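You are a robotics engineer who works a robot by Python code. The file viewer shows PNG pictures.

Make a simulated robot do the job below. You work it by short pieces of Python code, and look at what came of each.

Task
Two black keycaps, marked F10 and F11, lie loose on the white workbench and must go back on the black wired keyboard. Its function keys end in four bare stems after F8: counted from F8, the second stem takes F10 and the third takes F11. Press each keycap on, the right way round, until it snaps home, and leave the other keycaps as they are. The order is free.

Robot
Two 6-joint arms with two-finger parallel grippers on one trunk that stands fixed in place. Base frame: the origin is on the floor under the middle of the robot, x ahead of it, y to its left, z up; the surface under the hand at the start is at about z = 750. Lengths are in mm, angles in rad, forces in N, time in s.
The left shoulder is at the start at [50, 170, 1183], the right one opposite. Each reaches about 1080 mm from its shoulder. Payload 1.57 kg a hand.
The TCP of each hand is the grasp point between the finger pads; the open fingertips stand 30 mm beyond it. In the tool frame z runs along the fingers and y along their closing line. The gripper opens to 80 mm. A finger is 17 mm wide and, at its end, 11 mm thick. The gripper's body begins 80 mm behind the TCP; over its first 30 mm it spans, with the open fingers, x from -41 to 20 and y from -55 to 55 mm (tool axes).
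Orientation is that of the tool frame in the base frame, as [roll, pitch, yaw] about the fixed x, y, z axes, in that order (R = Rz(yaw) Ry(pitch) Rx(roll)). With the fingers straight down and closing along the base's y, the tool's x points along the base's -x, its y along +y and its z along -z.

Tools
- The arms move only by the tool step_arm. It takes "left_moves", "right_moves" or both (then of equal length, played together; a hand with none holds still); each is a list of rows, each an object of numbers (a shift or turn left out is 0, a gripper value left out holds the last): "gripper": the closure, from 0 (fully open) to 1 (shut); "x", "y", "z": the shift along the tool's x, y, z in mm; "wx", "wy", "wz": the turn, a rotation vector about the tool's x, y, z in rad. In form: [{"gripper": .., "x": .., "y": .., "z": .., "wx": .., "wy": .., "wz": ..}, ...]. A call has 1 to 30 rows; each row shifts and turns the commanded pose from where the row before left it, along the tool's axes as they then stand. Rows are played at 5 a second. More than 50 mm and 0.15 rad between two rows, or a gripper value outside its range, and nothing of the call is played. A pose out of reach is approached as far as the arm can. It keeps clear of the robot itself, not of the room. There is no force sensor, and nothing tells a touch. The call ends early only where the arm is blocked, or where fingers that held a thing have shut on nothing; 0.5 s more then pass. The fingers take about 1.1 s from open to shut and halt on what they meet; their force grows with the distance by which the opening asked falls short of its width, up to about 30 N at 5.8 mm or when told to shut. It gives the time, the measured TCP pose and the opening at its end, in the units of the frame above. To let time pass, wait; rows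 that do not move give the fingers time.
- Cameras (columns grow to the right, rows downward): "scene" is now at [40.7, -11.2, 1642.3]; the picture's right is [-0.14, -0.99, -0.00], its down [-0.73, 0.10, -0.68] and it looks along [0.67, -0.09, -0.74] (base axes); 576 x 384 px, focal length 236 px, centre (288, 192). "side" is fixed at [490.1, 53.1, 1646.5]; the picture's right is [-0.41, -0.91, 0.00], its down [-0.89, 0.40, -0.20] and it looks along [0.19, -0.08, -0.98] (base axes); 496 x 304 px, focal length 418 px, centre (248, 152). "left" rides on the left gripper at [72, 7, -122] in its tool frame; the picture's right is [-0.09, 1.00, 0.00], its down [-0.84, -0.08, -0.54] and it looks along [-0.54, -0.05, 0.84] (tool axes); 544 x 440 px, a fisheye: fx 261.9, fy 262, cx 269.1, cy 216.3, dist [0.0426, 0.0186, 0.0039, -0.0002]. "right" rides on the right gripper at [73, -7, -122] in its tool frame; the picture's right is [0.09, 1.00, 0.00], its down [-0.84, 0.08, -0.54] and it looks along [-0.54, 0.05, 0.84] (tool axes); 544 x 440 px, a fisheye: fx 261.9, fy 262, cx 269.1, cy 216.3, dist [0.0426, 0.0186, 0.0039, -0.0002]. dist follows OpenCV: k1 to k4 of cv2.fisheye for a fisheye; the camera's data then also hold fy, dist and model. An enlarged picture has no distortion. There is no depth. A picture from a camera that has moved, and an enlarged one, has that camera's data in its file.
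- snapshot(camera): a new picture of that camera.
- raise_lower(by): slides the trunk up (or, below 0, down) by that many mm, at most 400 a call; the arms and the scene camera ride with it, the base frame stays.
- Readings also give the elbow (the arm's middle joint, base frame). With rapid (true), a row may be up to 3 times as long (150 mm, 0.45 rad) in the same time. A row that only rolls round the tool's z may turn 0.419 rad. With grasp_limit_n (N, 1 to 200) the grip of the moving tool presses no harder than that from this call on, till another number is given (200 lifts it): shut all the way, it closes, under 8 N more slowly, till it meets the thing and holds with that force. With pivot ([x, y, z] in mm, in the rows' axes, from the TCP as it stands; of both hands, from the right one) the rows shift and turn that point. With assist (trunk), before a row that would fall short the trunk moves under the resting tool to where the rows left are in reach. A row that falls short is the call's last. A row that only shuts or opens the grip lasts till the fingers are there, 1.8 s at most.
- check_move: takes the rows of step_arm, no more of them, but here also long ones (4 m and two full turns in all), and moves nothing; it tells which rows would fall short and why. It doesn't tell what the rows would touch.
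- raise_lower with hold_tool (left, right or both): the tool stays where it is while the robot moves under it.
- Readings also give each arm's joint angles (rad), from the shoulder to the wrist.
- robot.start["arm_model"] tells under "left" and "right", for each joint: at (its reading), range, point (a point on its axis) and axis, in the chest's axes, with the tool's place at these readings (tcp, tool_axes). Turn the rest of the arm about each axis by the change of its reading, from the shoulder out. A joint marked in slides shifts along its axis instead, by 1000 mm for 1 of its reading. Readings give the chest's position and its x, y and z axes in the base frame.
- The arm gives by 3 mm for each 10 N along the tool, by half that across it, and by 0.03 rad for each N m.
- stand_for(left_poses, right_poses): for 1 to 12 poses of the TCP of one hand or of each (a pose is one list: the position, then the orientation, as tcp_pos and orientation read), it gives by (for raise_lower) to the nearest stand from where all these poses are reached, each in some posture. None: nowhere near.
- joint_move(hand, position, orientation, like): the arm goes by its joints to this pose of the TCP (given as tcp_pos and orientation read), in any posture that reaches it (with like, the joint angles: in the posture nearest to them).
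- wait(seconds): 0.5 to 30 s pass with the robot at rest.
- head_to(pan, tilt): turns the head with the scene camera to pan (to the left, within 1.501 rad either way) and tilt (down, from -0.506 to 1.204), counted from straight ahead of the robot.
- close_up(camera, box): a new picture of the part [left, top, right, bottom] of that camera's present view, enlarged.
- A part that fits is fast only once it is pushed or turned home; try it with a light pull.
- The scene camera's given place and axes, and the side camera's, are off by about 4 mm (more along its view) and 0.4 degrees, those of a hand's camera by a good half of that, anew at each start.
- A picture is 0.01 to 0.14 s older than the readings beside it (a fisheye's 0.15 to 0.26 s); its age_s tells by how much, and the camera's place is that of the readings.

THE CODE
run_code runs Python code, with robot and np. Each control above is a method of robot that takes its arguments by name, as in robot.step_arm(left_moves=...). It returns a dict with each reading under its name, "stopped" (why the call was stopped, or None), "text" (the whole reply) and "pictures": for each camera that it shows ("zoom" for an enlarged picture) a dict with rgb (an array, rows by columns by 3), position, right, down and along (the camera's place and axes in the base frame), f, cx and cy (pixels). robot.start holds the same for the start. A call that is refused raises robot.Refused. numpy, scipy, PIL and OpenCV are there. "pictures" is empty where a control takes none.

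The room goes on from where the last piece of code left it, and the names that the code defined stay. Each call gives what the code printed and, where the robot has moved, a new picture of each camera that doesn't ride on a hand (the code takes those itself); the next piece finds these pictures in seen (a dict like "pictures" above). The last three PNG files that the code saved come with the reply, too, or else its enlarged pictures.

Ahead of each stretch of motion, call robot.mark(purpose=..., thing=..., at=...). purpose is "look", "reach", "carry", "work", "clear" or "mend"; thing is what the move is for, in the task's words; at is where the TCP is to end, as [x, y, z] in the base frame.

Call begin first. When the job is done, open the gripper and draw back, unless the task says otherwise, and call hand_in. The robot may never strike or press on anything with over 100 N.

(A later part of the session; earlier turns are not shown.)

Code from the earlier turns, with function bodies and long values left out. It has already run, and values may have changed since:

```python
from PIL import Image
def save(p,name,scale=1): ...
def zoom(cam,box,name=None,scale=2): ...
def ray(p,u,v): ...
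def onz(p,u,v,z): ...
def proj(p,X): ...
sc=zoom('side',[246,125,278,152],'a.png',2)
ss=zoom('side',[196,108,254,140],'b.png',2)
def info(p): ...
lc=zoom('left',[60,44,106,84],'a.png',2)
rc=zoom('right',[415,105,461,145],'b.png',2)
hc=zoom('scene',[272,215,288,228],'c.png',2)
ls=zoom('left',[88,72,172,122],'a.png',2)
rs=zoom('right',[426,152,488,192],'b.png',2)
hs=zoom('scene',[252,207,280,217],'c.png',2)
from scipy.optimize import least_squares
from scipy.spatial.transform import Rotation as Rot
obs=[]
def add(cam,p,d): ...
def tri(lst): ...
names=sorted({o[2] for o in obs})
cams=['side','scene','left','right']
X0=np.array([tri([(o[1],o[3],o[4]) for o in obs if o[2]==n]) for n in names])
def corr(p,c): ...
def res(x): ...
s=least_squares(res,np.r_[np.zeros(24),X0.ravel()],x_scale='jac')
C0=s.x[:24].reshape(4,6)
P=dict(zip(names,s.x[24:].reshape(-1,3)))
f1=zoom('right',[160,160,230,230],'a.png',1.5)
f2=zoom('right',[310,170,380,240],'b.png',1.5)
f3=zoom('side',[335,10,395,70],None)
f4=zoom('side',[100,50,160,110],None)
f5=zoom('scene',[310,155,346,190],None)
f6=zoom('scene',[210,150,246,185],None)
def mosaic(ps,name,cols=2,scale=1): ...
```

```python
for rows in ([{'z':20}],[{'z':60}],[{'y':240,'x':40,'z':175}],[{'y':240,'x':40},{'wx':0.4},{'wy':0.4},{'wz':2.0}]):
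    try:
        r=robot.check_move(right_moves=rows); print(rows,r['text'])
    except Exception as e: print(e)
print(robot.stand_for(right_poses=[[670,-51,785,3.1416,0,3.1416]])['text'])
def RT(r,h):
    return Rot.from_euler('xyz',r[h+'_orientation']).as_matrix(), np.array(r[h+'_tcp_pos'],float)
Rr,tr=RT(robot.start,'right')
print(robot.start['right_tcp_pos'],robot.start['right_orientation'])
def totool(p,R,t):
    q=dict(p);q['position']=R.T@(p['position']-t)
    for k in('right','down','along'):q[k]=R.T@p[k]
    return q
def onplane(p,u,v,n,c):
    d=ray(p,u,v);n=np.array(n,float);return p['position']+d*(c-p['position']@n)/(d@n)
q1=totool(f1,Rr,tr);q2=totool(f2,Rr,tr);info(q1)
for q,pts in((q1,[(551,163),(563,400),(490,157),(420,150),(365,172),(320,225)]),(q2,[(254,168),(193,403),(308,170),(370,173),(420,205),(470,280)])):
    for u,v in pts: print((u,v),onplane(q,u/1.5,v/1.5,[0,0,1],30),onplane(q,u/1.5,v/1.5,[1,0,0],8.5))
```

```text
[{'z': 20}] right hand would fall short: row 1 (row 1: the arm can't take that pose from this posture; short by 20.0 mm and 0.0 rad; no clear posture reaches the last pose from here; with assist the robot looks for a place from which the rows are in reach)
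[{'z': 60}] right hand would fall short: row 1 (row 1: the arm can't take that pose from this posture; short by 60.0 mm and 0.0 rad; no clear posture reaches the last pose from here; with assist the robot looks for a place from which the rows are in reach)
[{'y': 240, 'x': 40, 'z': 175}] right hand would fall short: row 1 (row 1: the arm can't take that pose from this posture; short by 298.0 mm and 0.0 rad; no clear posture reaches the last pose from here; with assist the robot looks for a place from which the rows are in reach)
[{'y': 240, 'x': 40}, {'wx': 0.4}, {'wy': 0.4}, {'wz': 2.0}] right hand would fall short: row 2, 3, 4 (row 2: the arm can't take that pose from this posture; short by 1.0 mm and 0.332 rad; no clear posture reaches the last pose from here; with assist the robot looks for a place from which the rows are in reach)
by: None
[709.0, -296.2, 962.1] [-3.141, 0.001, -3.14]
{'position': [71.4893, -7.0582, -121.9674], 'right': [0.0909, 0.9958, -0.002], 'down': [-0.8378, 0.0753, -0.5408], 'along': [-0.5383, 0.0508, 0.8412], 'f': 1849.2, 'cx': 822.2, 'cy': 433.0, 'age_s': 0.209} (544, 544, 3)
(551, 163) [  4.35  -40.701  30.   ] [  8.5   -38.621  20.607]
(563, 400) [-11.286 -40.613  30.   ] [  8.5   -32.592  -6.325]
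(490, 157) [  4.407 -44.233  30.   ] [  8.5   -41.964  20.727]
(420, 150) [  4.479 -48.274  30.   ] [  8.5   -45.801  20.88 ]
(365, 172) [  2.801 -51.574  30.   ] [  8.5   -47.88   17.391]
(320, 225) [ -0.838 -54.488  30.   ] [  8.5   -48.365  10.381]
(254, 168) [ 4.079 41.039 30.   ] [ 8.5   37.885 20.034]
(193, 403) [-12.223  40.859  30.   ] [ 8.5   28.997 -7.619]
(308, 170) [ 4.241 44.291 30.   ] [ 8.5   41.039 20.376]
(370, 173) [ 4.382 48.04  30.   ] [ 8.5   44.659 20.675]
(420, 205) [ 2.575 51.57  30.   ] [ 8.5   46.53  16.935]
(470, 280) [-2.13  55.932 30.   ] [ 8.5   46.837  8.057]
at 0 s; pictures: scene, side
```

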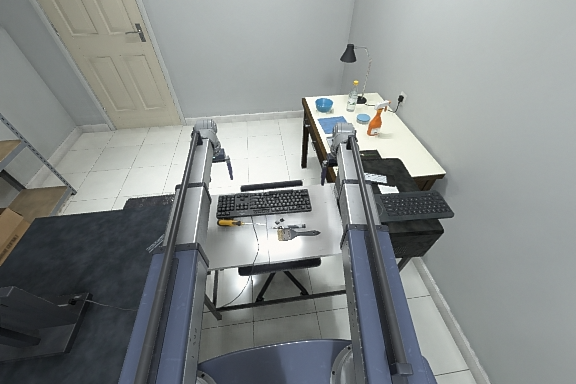

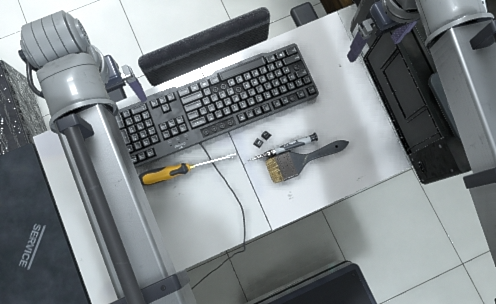

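```python
g1=zoom('side',[368,25,398,50],'a.png',2); info(g1)
print(tri([(corr(f3,C0[0]),524/1.3,222/1.3),(corr(f1,C0[3]),551/1.5,163/1.5)]))
for a,b in (((524,222),(551,163)),((492,176),(563,400))):
    X=tri([(corr(f3,C0[0]),a[0]/1.3,a[1]/1.3),(corr(f1,C0[3]),b[0]/1.5,b[1]/1.5)]);print(Rr.T@(X-tr), proj(corr(f3,C0[0]),X)*1.3)
X=tri([(corr(f5,C0[1]),318/1.3,(937-499.2)/1.3),(corr(f2,C0[3]),254/1.5,168/1.5)]);print(Rr.T@(X-tr))
for z in (785,782.1,802.1,862.1,962.1):
    print(z,robot.stand_for(right_poses=[[670,-51,z,3.1416,0,3.1416]])['text'])
g2=zoom('scene',[180,110,460,300],'b.png',2)
g3=zoom('side',[200,60,496,250],'c.png',2)
```

```text
{'position': [490.1, 53.1, 1646.5], 'right': [-0.407, -0.9134, 0.0], 'down': [-0.8941, 0.3984, -0.2048], 'along': [0.1871, -0.0834, -0.9788], 'f': 5078.2, 'cx': -1393.6, 'cy': 1544.3, 'age_s': 0.091} (304, 496, 3)
[ 701.095 -336.331  938.309]
[  7.993 -40.104  23.807] [523.984 221.909]
[ -9.332 -40.865  28.022] [492.036 175.659]
[ 5.871 40.275 28.963]
785 by: None
782.1 by: None
802.1 by: None
862.1 by: -100.0
962.1 by: 0.0
at 0 s; pictures: scene, side, a.png, b.png, c.png
```

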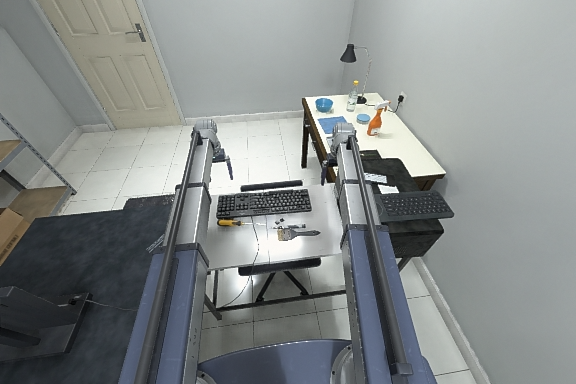

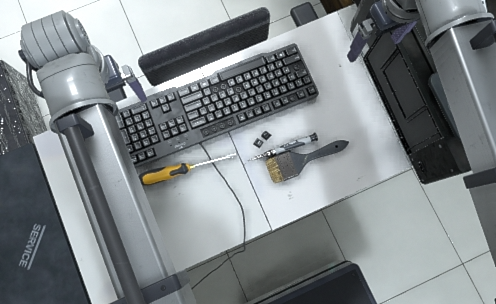

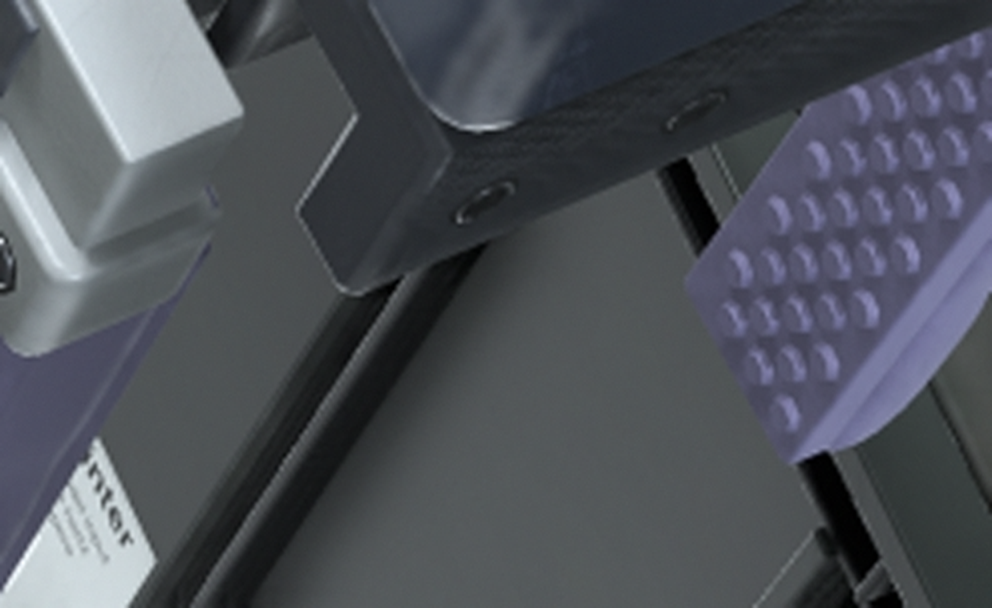

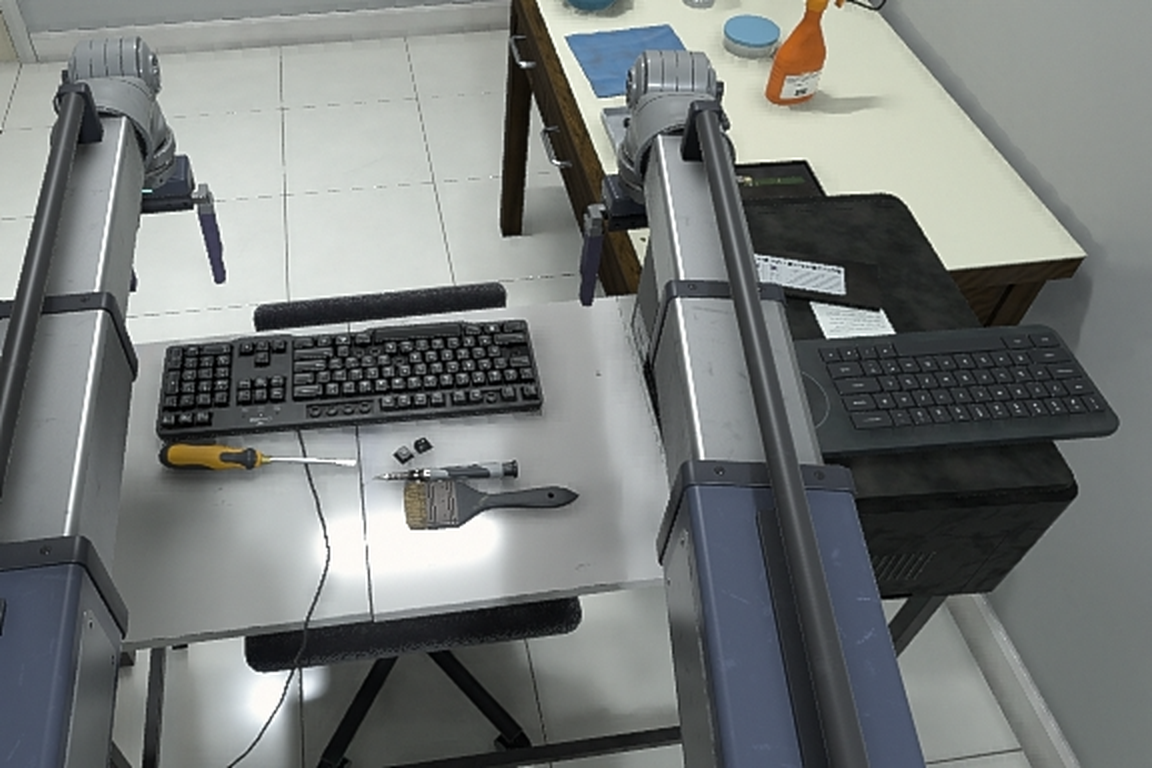

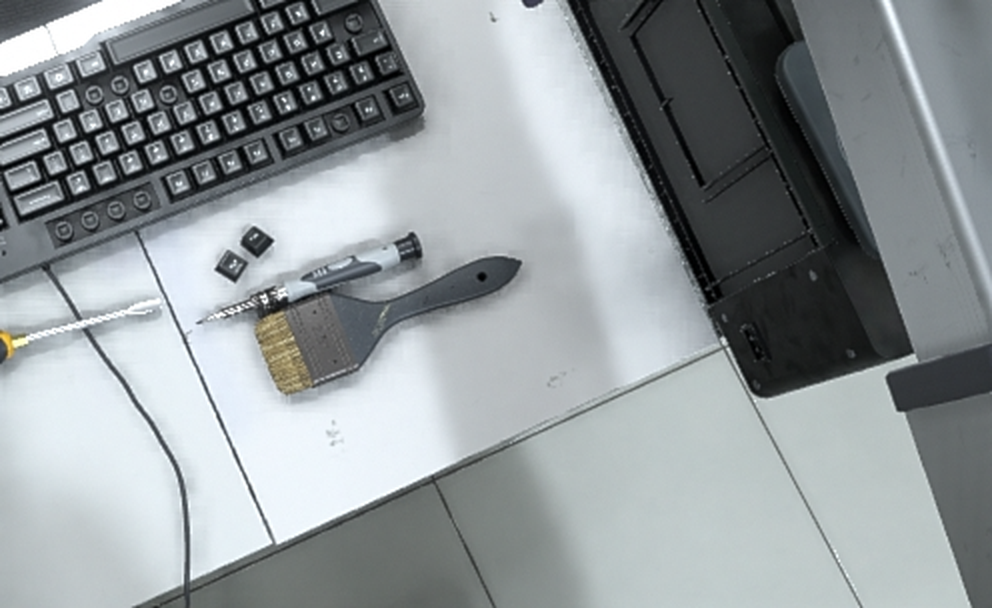

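```python
G1=totool(corr(g1,C0[0]),Rr,tr);Q1=totool(corr(f1,C0[3]),Rr,tr);Q2=totool(corr(f2,C0[3]),Rr,tr)
for a,b in (((793,463),(551,163)),((686,283),(563,400)),((781,412),(549,232)),((758,365),(553,297)),((731,317),(553,363))):
    X=tri([(G1,a[0]/2,a[1]/2),(Q1,b[0]/1.5,b[1]/1.5)]);print(X, proj(G1,X)*2, proj(Q1,X)*1.5)
for a in ((793,463),(686,283),(803,110),(985,207),(781,412),(758,365),(731,317)):
    print(a,onplane(G1,a[0]/2,a[1]/2,[0,1,0],-40.7))
h1=zoom('scene',[316,174,332,188],None)
h2=zoom('scene',[224,169,240,183],None)
h3=zoom('scene',[202,171,218,185],None)
h4=zoom('side',[342,42,368,66],None)
h5=zoom('side',[128,80,154,104],None)
mosaic([h1,h2,h3,h4,h5],'a.png',2,1.3)
f1L=zoom('left',[160,170,230,240],'b.png',1.5)
f2L=zoom('left',[310,160,380,230],'c.png',1.5)
```

```text
[  7.416 -40.401  25.808] [793.311 458.496] [553.242 158.342]
[ -9.281 -40.86   27.795] [685.87  282.739] [562.816 400.188]
[  4.173 -40.165  23.355] [781.384 408.492] [550.859 228.588]
[  0.352 -39.975  22.668] [758.33  362.482] [554.332 294.768]
[ -4.086 -40.197  23.033] [731.519 314.083] [554.684 360.424]
(793, 463) [  7.428 -40.7    26.667]
(686, 283) [ -9.2   -40.7    27.458]
(803, 110) [ -9.533 -40.7     1.188]
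(985, 207) [  7.371 -40.7   -13.516]
(781, 412) [  3.996 -40.7    24.581]
(758, 365) [  0.016 -40.7    24.162]
(731, 317) [ -4.298 -40.7    24.175]
at 0 s; pictures: a.png, b.png, c.png
```

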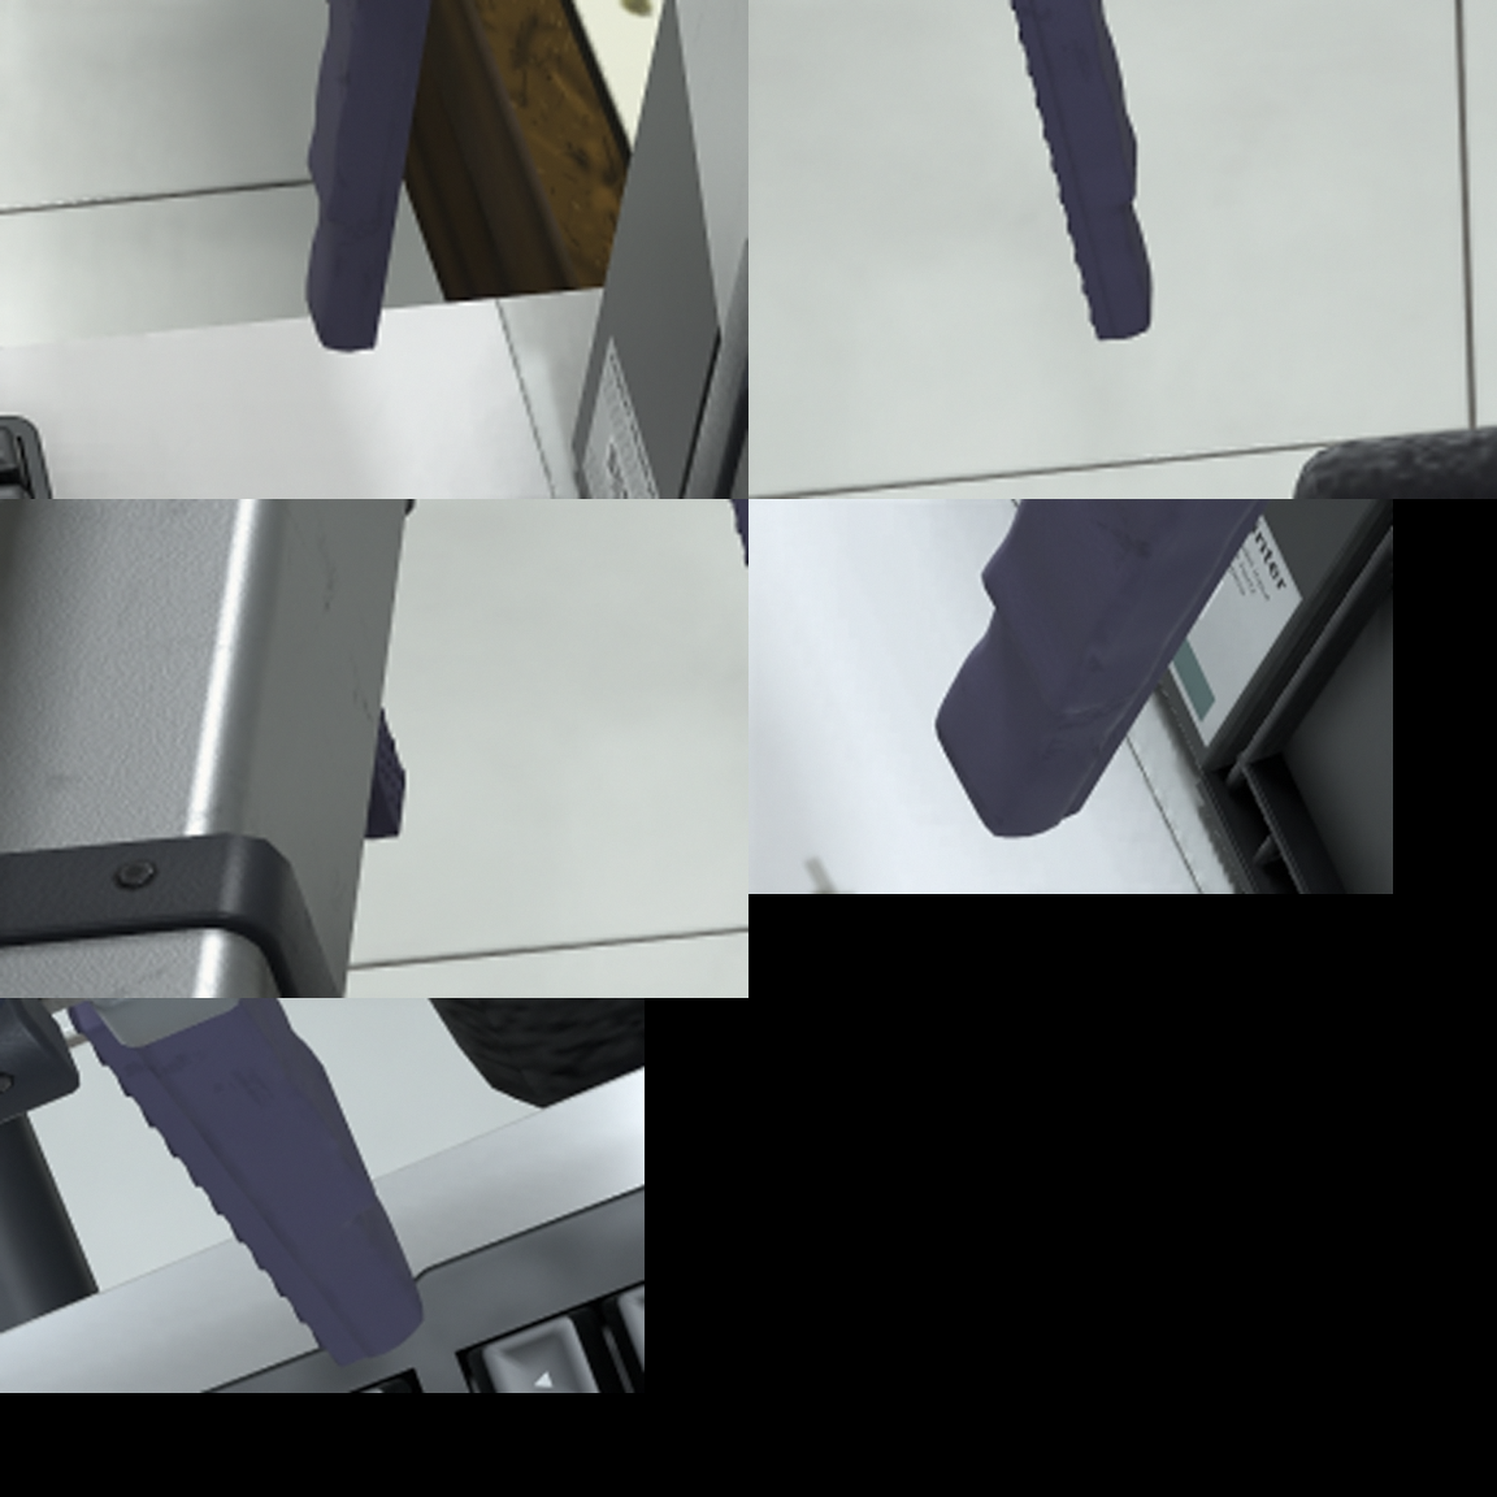

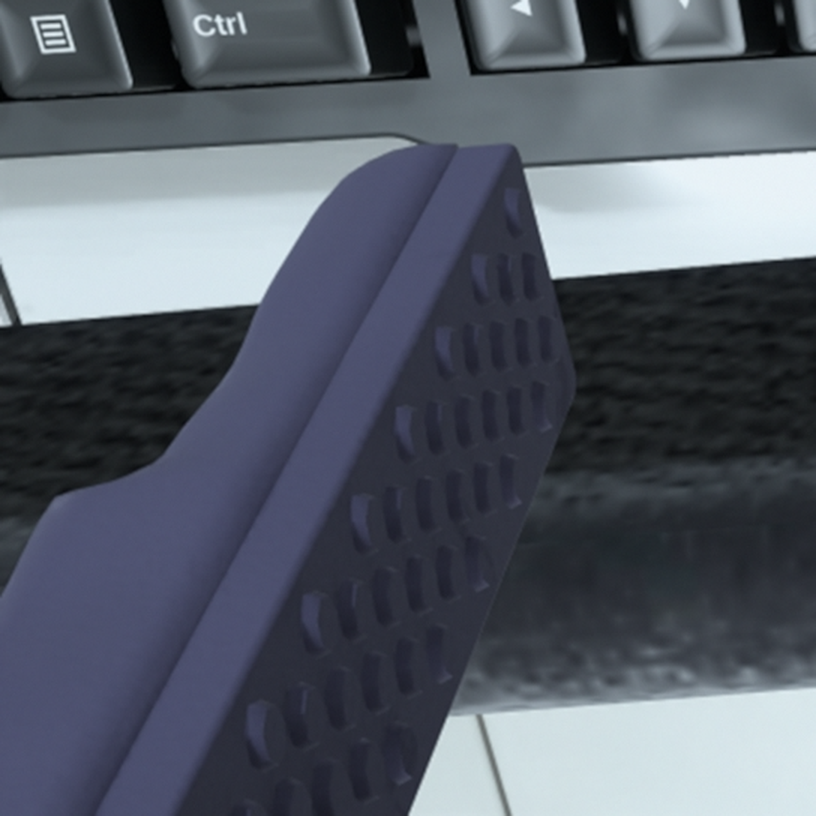

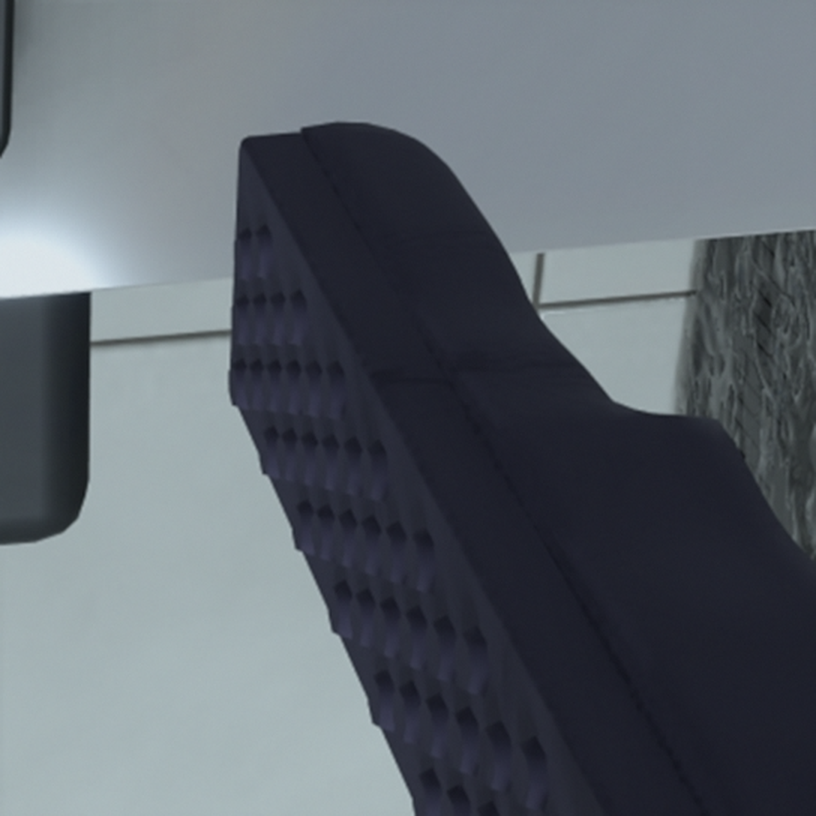

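```python
import cv2, time
from scipy import ndimage as ndi
def ortho_axes(p):
    M=np.stack([p['right'],p['down'],p['along']],1);U,S,Vt=np.linalg.svd(M);M=U@Vt
    q=dict(p);q['right'],q['down'],q['along']=M.T;return q
def rawpx(p,X):
    d=np.asarray(X,float)-p['position'];x,y,z=d@p['right'],d@p['down'],d@p['along']
    if p.get('model')=='fisheye':
        r=np.hypot(x,y);th=np.arctan2(r,z);k=p['dist'];td=th*(1+k[0]*th**2+k[1]*th**4+k[2]*th**6+k[3]*th**8)
        return np.array([p['cx']+p['f']*td*x/r,p['cy']+p['fy']*td*y/r])
    return np.array([p['cx']+p['f']*x/z,p['cy']+p['f']*y/z])
def snap(cam): return robot.snapshot(camera=cam)['pictures'][cam]
def zoom_at(cam,base,X,half):
    c=rawpx(base,X);h=half*base['f']/np.linalg.norm(np.asarray(X)-base['position'])
    H,W=base['rgb'].shape[:2]
    b=[max(0,c[0]-h),max(0,c[1]-h),min(W,c[0]+h),min(H,c[1]+h)]
    if b[2]-b[0]<8 or b[3]-b[1]<8: return None
    return ortho_axes(zoom(cam,np.round(b)))
def sample(p,Xs,img=None):
    uv=proj(p,Xs).astype('float32')-0.5
    a=p['rgb'] if img is None else img
    H,W=a.shape[:2]
    ok=(uv[...,0]>0)&(uv[...,0]<W-1)&(uv[...,1]>0)&(uv[...,1]<H-1)
    return cv2.remap(a,uv[...,0],uv[...,1],cv2.INTER_CUBIC),ok
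def grid(x0,x1,y0,y1,z,s):
    xs=np.arange(x0,x1,s);ys=np.arange(y0,y1,s);Y,X=np.meshgrid(ys,xs);return np.stack([X,Y,np.full_like(X,z)],-1)
t0=time.time()
TILES=[(x,y,774.7) for x in(750,800) for y in(-150,-95,-40,15,70,125)]
T0={}
for cam in('left','right'):
    b=snap(cam);T0[cam]=[t for t in (zoom_at(cam,b,X,38) for X in TILES) if t is not None]
print(time.time()-t0)
G=grid(715,835,-180,160,774.7,0.25)
out=[]
for cam in('left','right'):
    O=np.zeros(G.shape,'uint8')
    for t in T0[cam]:
        a,ok=sample(corr(t,C0[cams.index(cam)]),G);O[ok]=a[ok]
    out.append(O)
ORT=out
Image.fromarray(np.vstack(out)).save('a.png')
print(robot.snapshot(camera='right').keys())
```

```text
27.215518474578857
dict_keys(['stopped', 'text', 'taken', 'pictures'])
at 0 s; pictures: a.png
```

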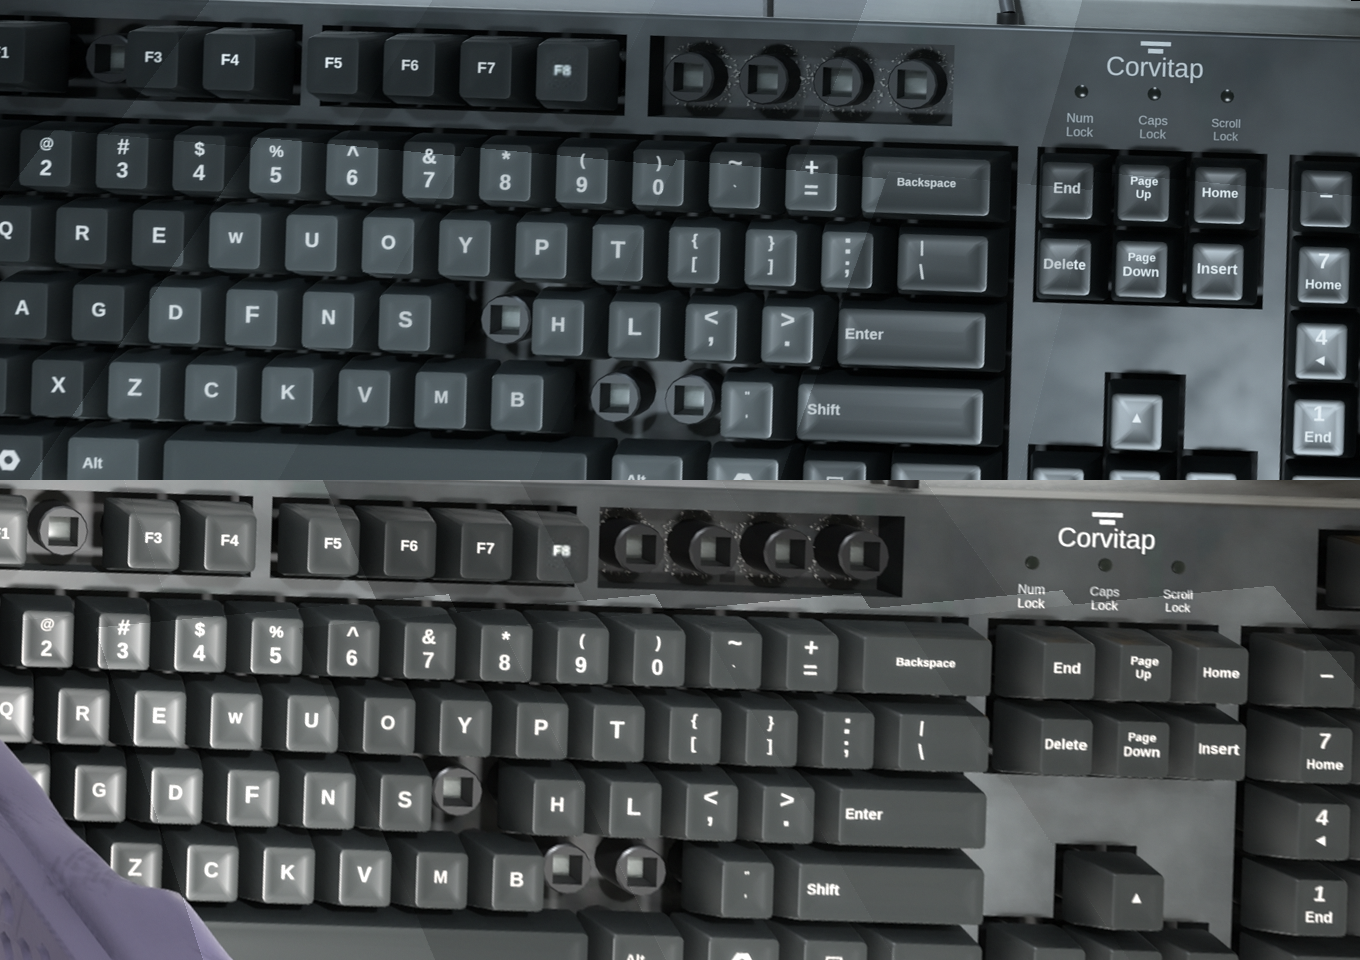

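```python
LM={'F3':(153,57),'F4':(230,60),'F5':(333,63),'F6':(410,65),'F7':(486,68),'F8':(563,70),'2':(46,167),'3':(122,170),'4':(199,172),'5':(275,175),'6':(352,177),'7':(429,180),'8':(505,182),'9':(581,185),'0':(658,187),'~':(735,163),'+':(811,167),'=':(811,190),'Bk':(912,182),
'R':(82,233),'E':(159,235),'w':(235,238),'U':(312,240),'O':(388,242),'Y':(465,245),'P':(541,247),'T':(618,250),'{':(695,241),'}':(771,244),'G':(99,310),'D':(175,312),'F':(252,315),'N':(328,317),'S':(405,320),'H':(558,324),'L':(634,327),'<':(711,317),'>':(787,320),'Ent':(864,334),
'C':(211,390),'K':(288,392),'V':(364,395),'M':(441,397),'B':(517,399),'Sh':(824,409),'End':(1067,188),'Home':(1220,193),'Del':(1064,264),'Ins':(1217,269),'Up':(1144,187),'Down':(1141,265)}
PTS={'k'+k:np.array([715+v*.25,-180+u*.25,774.7]) for k,(u,v) in LM.items()}
def patch(p,X,half,s=0.1):
    n=int(round(half/s));a=np.arange(-n,n+1)*s;Y,Xx=np.meshgrid(a,a)
    g=np.stack([Xx+X[0],Y+X[1],np.full_like(Y,X[2])],-1)
    if 'gray' not in p: p['gray']=p['rgb'].astype('float32').mean(2)
    im,ok=sample(p,g,p['gray'])
    return (ndi.gaussian_filter(im,1.5)-ndi.gaussian_filter(im,6)).astype('float32'),ok.all()
TPL={}
for k,X in PTS.items():
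    best=None
    for t in T0['left']:
        q=corr(t,C0[2]);uv=proj(q,X);m=np.abs(uv-272).max()
        if best is None or m<best[0]:best=(m,q)
    a,ok=patch(best[1],X,5.2)
    if ok:TPL[k]=a[20:-20,20:-20].copy()
def match(t,c,search=1.5,thr=0.8):
    q=corr(t,c);out={}
    H,W=t['rgb'].shape[:2]
    for k in TPL:
        X=PTS[k]
        if (X-q['position'])@q['along']<20: continue
        uv=proj(q,X)
        if not(0<uv[0]<W and 0<uv[1]<H):continue
        a,ok=patch(q,X,3.2+search)
        if not ok:continue
        S=cv2.matchTemplate(a,TPL[k],cv2.TM_CCOEFF_NORMED);i,j=np.unravel_index(S.argmax(),S.shape)
        if S[i,j]<thr or min(i,j)==0 or max(i,j)==len(S)-1:continue
        di=.5*(S[i-1,j]-S[i+1,j])/(S[i-1,j]-2*S[i,j]+S[i+1,j]);dj=.5*(S[i,j-1]-S[i,j+1])/(S[i,j-1]-2*S[i,j]+S[i,j+1])
        n=(len(S)-1)/2;out[k]=proj(q,X+np.array([(i+di-n)*.1,(j+dj-n)*.1,0]))
    return out
for cam in('side','scene'):
    b=snap(cam);T0[cam]=[zoom_at(cam,b,(770,y,774.7),55) for y in(-90,50)]
# observations: (station, camera, picture, name, u, v, sigma)
OBS=[]
for cam in cams:
    n=0
    for t in T0[cam]:
        for k,uv in match(t,C0[cams.index(cam)],thr=0.8 if cam in('left','right') else .7).items():OBS.append((0,cam,t,k,uv[0],uv[1],0.3));n+=1
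    print(cam,n)
for cam,p,k,u,v in obs:
    if k in('plus','F8','F7','tick'):continue
    OBS.append((0,cam,ortho_axes(p),k,u,v,1.3));PTS[k]=P[k].copy()
READ={0:robot.start}
def camM(p): return np.stack([p['right'],p['down'],p['along']],1)
MOUNT={c:np.zeros(6) for c in cams};DEV={}
def cvec(cam,st,p,mount=None,dev=None):
    m=MOUNT[cam] if mount is None else mount;d=DEV.get((st,cam),np.zeros(6)) if dev is None else dev
    M=camM(p);return np.r_[M@m[:3],M@m[3:]]+d
def cc(cam,st,p): return corr(p,cvec(cam,st,p))
from scipy.sparse import lil_matrix
def BA(verbose=True):
    keys=sorted({(o[0],o[1]) for o in OBS});nm=sorted({o[3] for o in OBS});ix={n:i for i,n in enumerate(nm)}
    grp=[]
    for key in keys:
        oo=[o for o in OBS if (o[0],o[1])==key]
        grp.append((key,oo[0][2],np.array([ix[o[3]] for o in oo]),np.array([[(o[4]-o[2]['cx'])/o[2]['f'],(o[5]-o[2]['cy'])/o[2]['f']] for o in oo]),np.array([o[2]['f']/o[6] for o in oo]),oo))
    nk=len(keys);X00=np.array([PTS[n] for n in nm])
    def f(x,parts=False):
        Mo=x[:24].reshape(4,6);D=x[24:24+6*nk].reshape(-1,6);X=x[24+6*nk:].reshape(-1,3);r=[]
        for i,(key,p,idx,xy,w,oo) in enumerate(grp):
            c=cvec(key[1],key[0],p,Mo[cams.index(key[1])],D[i]);M=Rot.from_rotvec(c[3:]).as_matrix()@camM(p)
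            d=(X[idx]-p['position']-c[:3])@M;e=(d[:,:2]/d[:,2:]-xy)*w[:,None]
            r.append(e if parts else (e/(1+(e**2).sum(1,keepdims=True)/9)**.25).ravel())
        if parts:return r
        r.append((Mo/np.array([[3,3,5,.005,.005,.005]]*2+[[1.6,1.6,2.5,.003,.003,.003]]*2)).ravel())
        for i,key in enumerate(keys): r.append(D[i]/np.array([.4]*3+[.0012]*3)/(0.02 if key[1]=='side' else 1))
        r.append(((X-X00)/200).ravel())
        return np.concatenate(r)
    x=np.r_[np.concatenate([MOUNT[c] for c in cams]),np.concatenate([DEV.get(k,np.zeros(6)) for k in keys]),X00.ravel()]
    s=least_squares(f,x,x_scale='jac',method='lm');x=s.x
    for i,c in enumerate(cams):MOUNT[c]=x[6*i:6*i+6]
    for i,k in enumerate(keys):DEV[k]=x[24+6*i:30+6*i]
    for n,X in zip(nm,x[24+6*nk:].reshape(-1,3)):PTS[n]=X
    if verbose:
        for c in cams:print(c,MOUNT[c][:3],MOUNT[c][3:]*1000)
        for g,e in zip(grp,f(x,True)):print(g[0],len(e),'rms',np.sqrt((e**2).mean()).round(2),DEV[g[0]][:3],DEV[g[0]][3:]*1000)
BA()
for k in('kF3','kF7','kF8','k2','k0','k+','k=','kC','kB','kIns','A','B','C','D','s2A','s2B','s2C','s2D'):print(k,PTS[k])
print(np.linalg.norm(PTS['k0']-PTS['k2'])/8)
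for k in sorted(PTS):
    if k[0]=='1':print(k,PTS[k])
```

```text
side 50
scene 18
left 110
right 125
side [-4.026 -1.318 -1.693] [-1.456  3.402 -0.694]
scene [ 3.21  -1.226  4.573] [ 2.029 -1.315 -2.615]
left [0.453 0.557 0.838] [0.642 0.978 2.113]
right [-0.147 -1.661 -2.225] [-2.98  -0.481 -1.639]
(0, 'left') 133 rms 0.43 [0.043 0.024 0.001] [ 0.322  0.074 -0.203]
(0, 'right') 146 rms 0.28 [-0.117 -0.02  -0.008] [-0.161 -0.494  0.179]
(0, 'scene') 36 rms 0.62 [ 0.028 -0.061 -0.007] [-0.065 -0.109  0.162]
(0, 'side') 73 rms 0.56 [0. 0. 0.] [-0.  0. -0.]
kF3 [ 729.475 -141.862  774.451]
kF7 [732.253 -58.748 774.333]
kF8 [732.738 -39.501 774.326]
k2 [ 756.988 -168.522  774.499]
k0 [762.03  -15.752 774.351]
k+ [757.035  22.528 774.359]
k= [762.797  22.5   774.299]
kC [ 812.758 -127.372  774.474]
kB [815.067 -50.957 774.39 ]
kIns [782.626 124.166 774.281]
A [724.137 -22.838 766.021]
B [744.705 -23.502 766.116]
C [726.543  55.213 766.052]
D [747.158  54.636 766.322]
s2A [731.171   2.95  766.668]
s2B [738.754   2.576 767.126]
s2C [731.679  10.203 766.78 ]
s2D [739.149   9.838 767.069]
19.10665107376939
10bBL [666.901 -69.15  756.609]
10bBR [673.596 -85.668 756.705]
10bTL [682.304 -63.087 749.757]
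10bTR [688.698 -79.743 749.736]
10tBL [673.179 -69.757 762.589]
10tBR [677.513 -80.792 762.567]
10tTL [684.73  -65.128 757.491]
10tTR [689.26  -76.144 757.425]
11bBL [682.424 -53.617 752.458]
11bBR [672.816 -38.79  751.741]
11bTL [667.461 -63.524 752.613]
11bTR [657.829 -48.589 752.593]
11tBL [678.681 -52.815 759.79 ]
11tBR [672.017 -42.662 760.224]
11tTL [667.141 -60.274 760.078]
11tTR [660.601 -50.039 760.099]
at 0 s; pictures: 073_zoom.png, 075_zoom.png, 076_zoom.png
```

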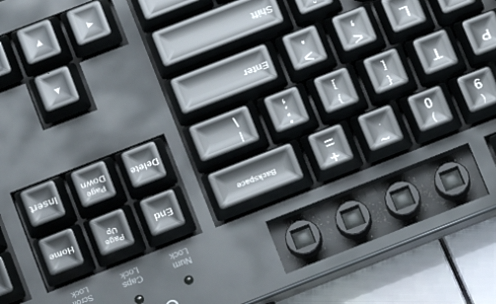

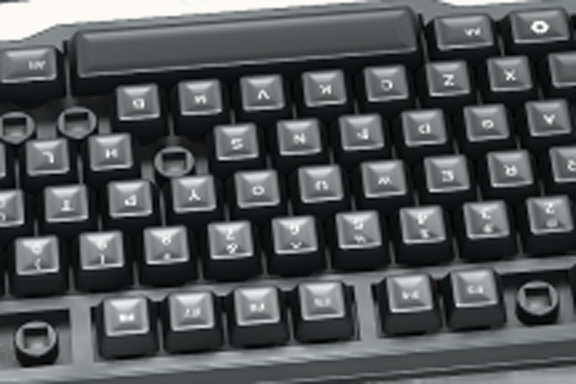

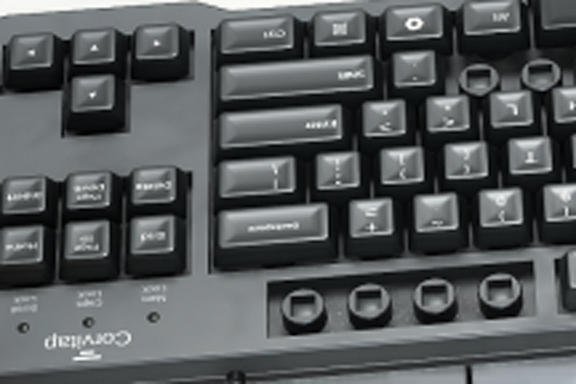

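```python
q=cc('side',0,ortho_axes(sc))
for u,v in((575,603),(620,578),(722,547),(770,522),(870,495),(990,447)):print(onz(q,u/2,v/2,757))
def unit(v): v=np.asarray(v,float);return v/np.linalg.norm(v)
def capframe(n):
    g=lambda s:PTS[n+s]
    x=unit(sum(g(l+a+'R')-g(l+a+'L') for l in'bt' for a in'TB'));y=sum(g(l+'T'+a)-g(l+'B'+a) for l in'bt' for a in'LR')
    z=unit(np.cross(x,y));y=np.cross(z,x);R=np.stack([x,y,z],1);c=np.mean([g('b'+s) for s in('TL','TR','BL','BR')],0)
    return R,c
for n in('11','10'):
    R,c=capframe(n);print(n,c,np.degrees(Rot.from_matrix(R).as_euler('ZXY')))
    for l in'bt':
        print([ (R.T@(PTS[n+l+s]-c)).round(2).tolist() for s in('TL','TR','BL','BR')])
Rz=lambda a:Rot.from_euler('z',a,degrees=True).as_matrix()
Rx=lambda a:Rot.from_euler('x',a,degrees=True).as_matrix()
Ry=lambda a:Rot.from_euler('y',a,degrees=True).as_matrix()
LW=220.0;TIP=28.0
def plan(r,h,R1,xy,n,g=None,L=TIP,off=None):
    """rows that take the tool point (0,0,L) to xy and the tool to R1; the wrist keeps its height"""
    R0,t0=RT(r,h);wz=(t0-LW*R0[:,2])[2];o=np.array([0,0,L]) if off is None else np.asarray(off,float)
    p0=t0+R0@o;rv=Rot.from_matrix(R0.T@R1).as_rotvec()
    w=np.minimum(np.minimum(np.arange(n)+.6,n-np.arange(n)-.4),3.);S=np.cumsum(w)/w.sum()
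    rows=[];Rp,tp=R0,t0
    for s in S:
        R=R0@Rot.from_rotvec(rv*s).as_matrix();p=p0[:2]+(np.asarray(xy)[:2]-p0[:2])*s
        t=np.r_[p-(R@o)[:2],wz+LW*R[2,2]];d=Rp.T@(t-tp);ww=Rot.from_matrix(Rp.T@R).as_rotvec()
        row=dict(zip(('x','y','z','wx','wy','wz'),map(float,np.r_[d,ww])))
        if g is not None:row['gripper']=float(g)
        rows.append(row);Rp,tp=R,t
    return rows,tp
R11,c11=capframe('11');yaw11=np.degrees(np.arctan2(R11[1,0],R11[0,0]))
# tool in cap frame: x along -cap x, y along cap y, z down; hand leans 10 deg to the legend's top
G11=Rx(-10)@np.diag([-1.,1,-1])
Rg=Rz(yaw11)@G11;print(Rg)
tip11=c11+Rz(yaw11)@np.array([0,0.42,3.9])
az,tl=np.radians(-28),np.radians(45)
zl=np.array([np.sin(tl)*np.cos(az),np.sin(tl)*np.sin(az),-np.cos(tl)]);yl=np.array([-np.sin(az),np.cos(az),0]);Rl=np.stack([np.cross(yl,zl),yl,zl],1)
rr,te=plan(robot.start,'right',Rg,tip11,19,g=1-24/80)
rl,tel=plan(robot.start,'left',Rl,(560,250),19,L=-LW)
print(te,tel,max(np.linalg.norm([a['wx'],a['wy'],a['wz']]) for a in rr))
print(robot.check_move(left_moves=rl,right_moves=rr)['text'])
```

```text
[645.423 -56.9   757.   ]
[645.903 -61.911 757.   ]
[644.677 -72.227 757.   ]
[645.038 -77.519 757.   ]
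[643.529 -87.515 757.   ]
[ 643.123 -100.184  757.   ]
11 [670.133 -51.13  752.351] [122.895   1.06    0.27 ]
[[-8.96, 8.98, 0.05], [8.82, 8.95, 0.12], [-8.77, -8.97, 0.23], [8.91, -8.96, -0.4]]
[[-6.09, 7.62, 7.56], [6.06, 7.55, 7.64], [-6.09, -6.12, 7.52], [6.05, -6.03, 8.01]]
10 [677.875 -74.412 753.202] [-68.316 -22.583   0.014]
[[-8.89, 8.99, 0.0], [8.95, 8.8, -0.09], [-8.94, -8.93, -0.03], [8.88, -8.86, 0.11]]
[[-6.1, 7.4, 7.72], [5.81, 7.56, 7.72], [-6.06, -6.05, 7.65], [5.79, -6.08, 7.61]]
[[ 0.543 -0.827  0.146]
 [-0.84  -0.535  0.094]
 [ 0.    -0.174 -0.985]]
[665.698 -53.999 965.442] [ 697.354  176.967 1026.536] 0.1325581013587123
every row is in reach
at 0 s; pictures: scene, side
```

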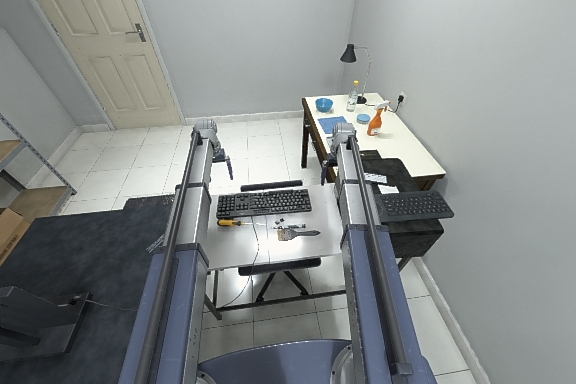

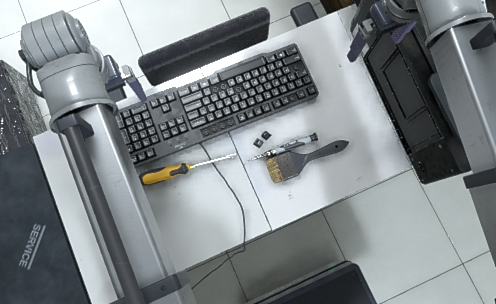

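```python
tip11=c11+Rz(yaw11)@np.array([-1.5,0.76,3.93])
rr,te=plan(robot.start,'right',Rg,tip11,19,g=0.75)
robot.mark(purpose='reach',thing='keycap F11',at=(tip11-TIP*Rg[:,2]).round(1).tolist())
cur=robot.step_arm(left_moves=rl,right_moves=rr)
print(cur['text']);print(te,Rot.from_matrix(Rg).as_euler('xyz'),tel,Rot.from_matrix(Rl).as_euler('xyz'))
bl,br=snap('left'),snap('right');mosaic([bl,br],'a.png',2,1.4)
```

```text
t: 5.0
left_tcp_pos: [697.2, 176.2, 1027.3]
left_orientation: [-3.14, 0.784, 2.66]
left_grip_width: 80.1
left_joint angles: [0.152, 0.0, 0.045, 0.07, 0.536, -0.965, -0.805]
left_elbow: [462.4, 232.3, 1182.3]
right_tcp_pos: [664.9, -55.1, 967.0]
right_orientation: [-2.967, 0.001, -0.999]
right_grip_width: 19.5
right_joint angles: [-0.159, 0.0, 0.084, 0.106, 0.072, -1.412, -1.986]
right_elbow: [536.1, -91.7, 1183.9]
left joints allow a turn about the tool's z of: [2.094, -3.665]
right joints allow a turn about the tool's z of: [4.887, -0.873]
trunk travel left (down, up): [-688.0, 282.0]
chest position: [0.1, 0.5, 1181.9]
chest axes: [[1.0, 0.0, -0.0004], [0.0, 1.0, -0.0002], [0.0004, 0.0002, 1.0]]
head pan, tilt: [-0.138, 0.829]
[666.227 -55.443 965.442] [-2.967  0.    -0.997] [ 697.354  176.967 1026.536] [3.142 0.785 2.653]
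at 5 s; pictures: scene, side, a.png
```

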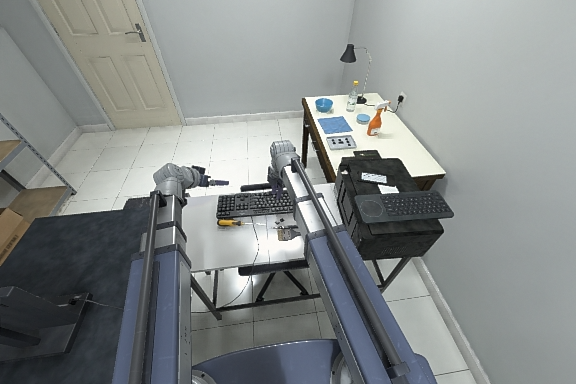

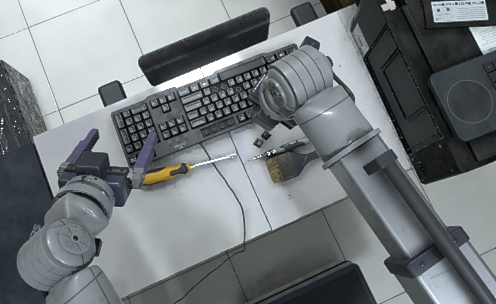

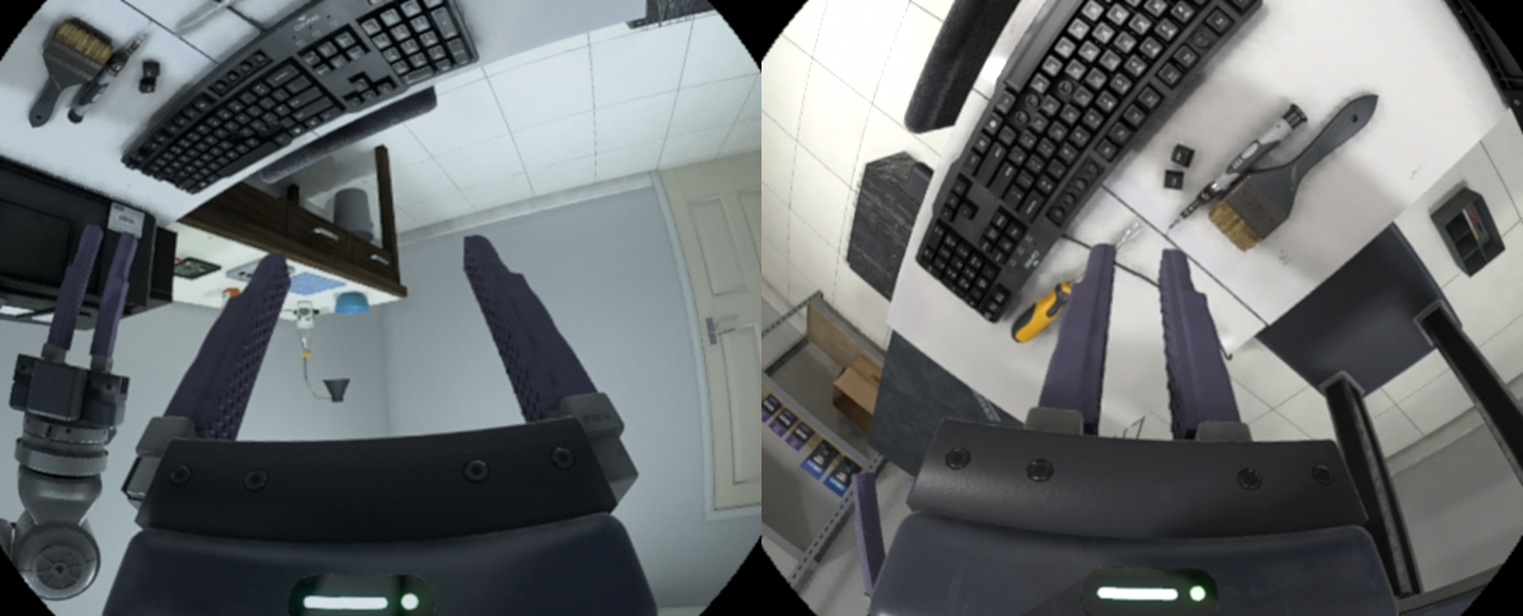

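```python
BASE={}
def station(st,r,camlist=('left','right'),tiles=None,fit=True):
    READ[st]=r
    for cam in camlist:
        b=snap(cam);BASE[st,cam]=b;n=0
        tl=tiles or [(745,-120,774.4),(745,-60,774.4),(765,10,774.4),(795,-100,774.4),(795,-30,774.4),(780,80,774.4)]
        for X in tl:
            t=zoom_at(cam,b,X,36 if cam in('left','right') else 50)
            if t is None:continue
            for k,uv in match(t,cvec(cam,st,t),search=4.0).items():
                OBS.append((st,cam,t,k,uv[0],uv[1],0.3));n+=1
        print(st,cam,n)
    if fit:BA()
station(1,cur)
R,t=RT(cur,'right');tp=t+TIP*R[:,2]
a1=zoom_at('left',BASE[1,'left'],tp,30);a2=zoom_at('right',BASE[1,'right'],tp,25);a3=zoom_at('right',BASE[1,'right'],(668,-61,755),30)
save(a1,'a.png',2);save(a2,'b.png',2);save(a3,'c.png',2)
```

```text
1 left 84
1 right 2
side [-3.533 -1.567 -1.253] [-1.754  1.964 -0.701]
scene [ 3.81  -1.277  5.308] [ 1.989 -2.483 -1.768]
left [0.85  0.806 0.608] [0.601 3.4   3.153]
right [ 0.021 -1.677 -1.266] [-3.154  1.41  -0.916]
(0, 'left') 133 rms 0.44 [-0.007 -0.333 -0.078] [-0.258 -0.008 -0.14 ]
(0, 'right') 146 rms 0.3 [-0.181 -0.048  0.144] [-0.21  -0.547  0.222]
(0, 'scene') 36 rms 0.63 [ 0.03  -0.072 -0.01 ] [ 0.021 -0.118  0.171]
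(0, 'side') 73 rms 0.56 [0. 0. 0.] [-0.  0.  0.]
(1, 'left') 84 rms 0.2 [0.159 0.347 0.109] [ 0.63  -0.293  0.703]
(1, 'right') 2 rms 0.74 [-0.048  0.059 -0.178] [-0.245  0.276  0.013]
at 5 s; pictures: a.png, b.png, c.png
```

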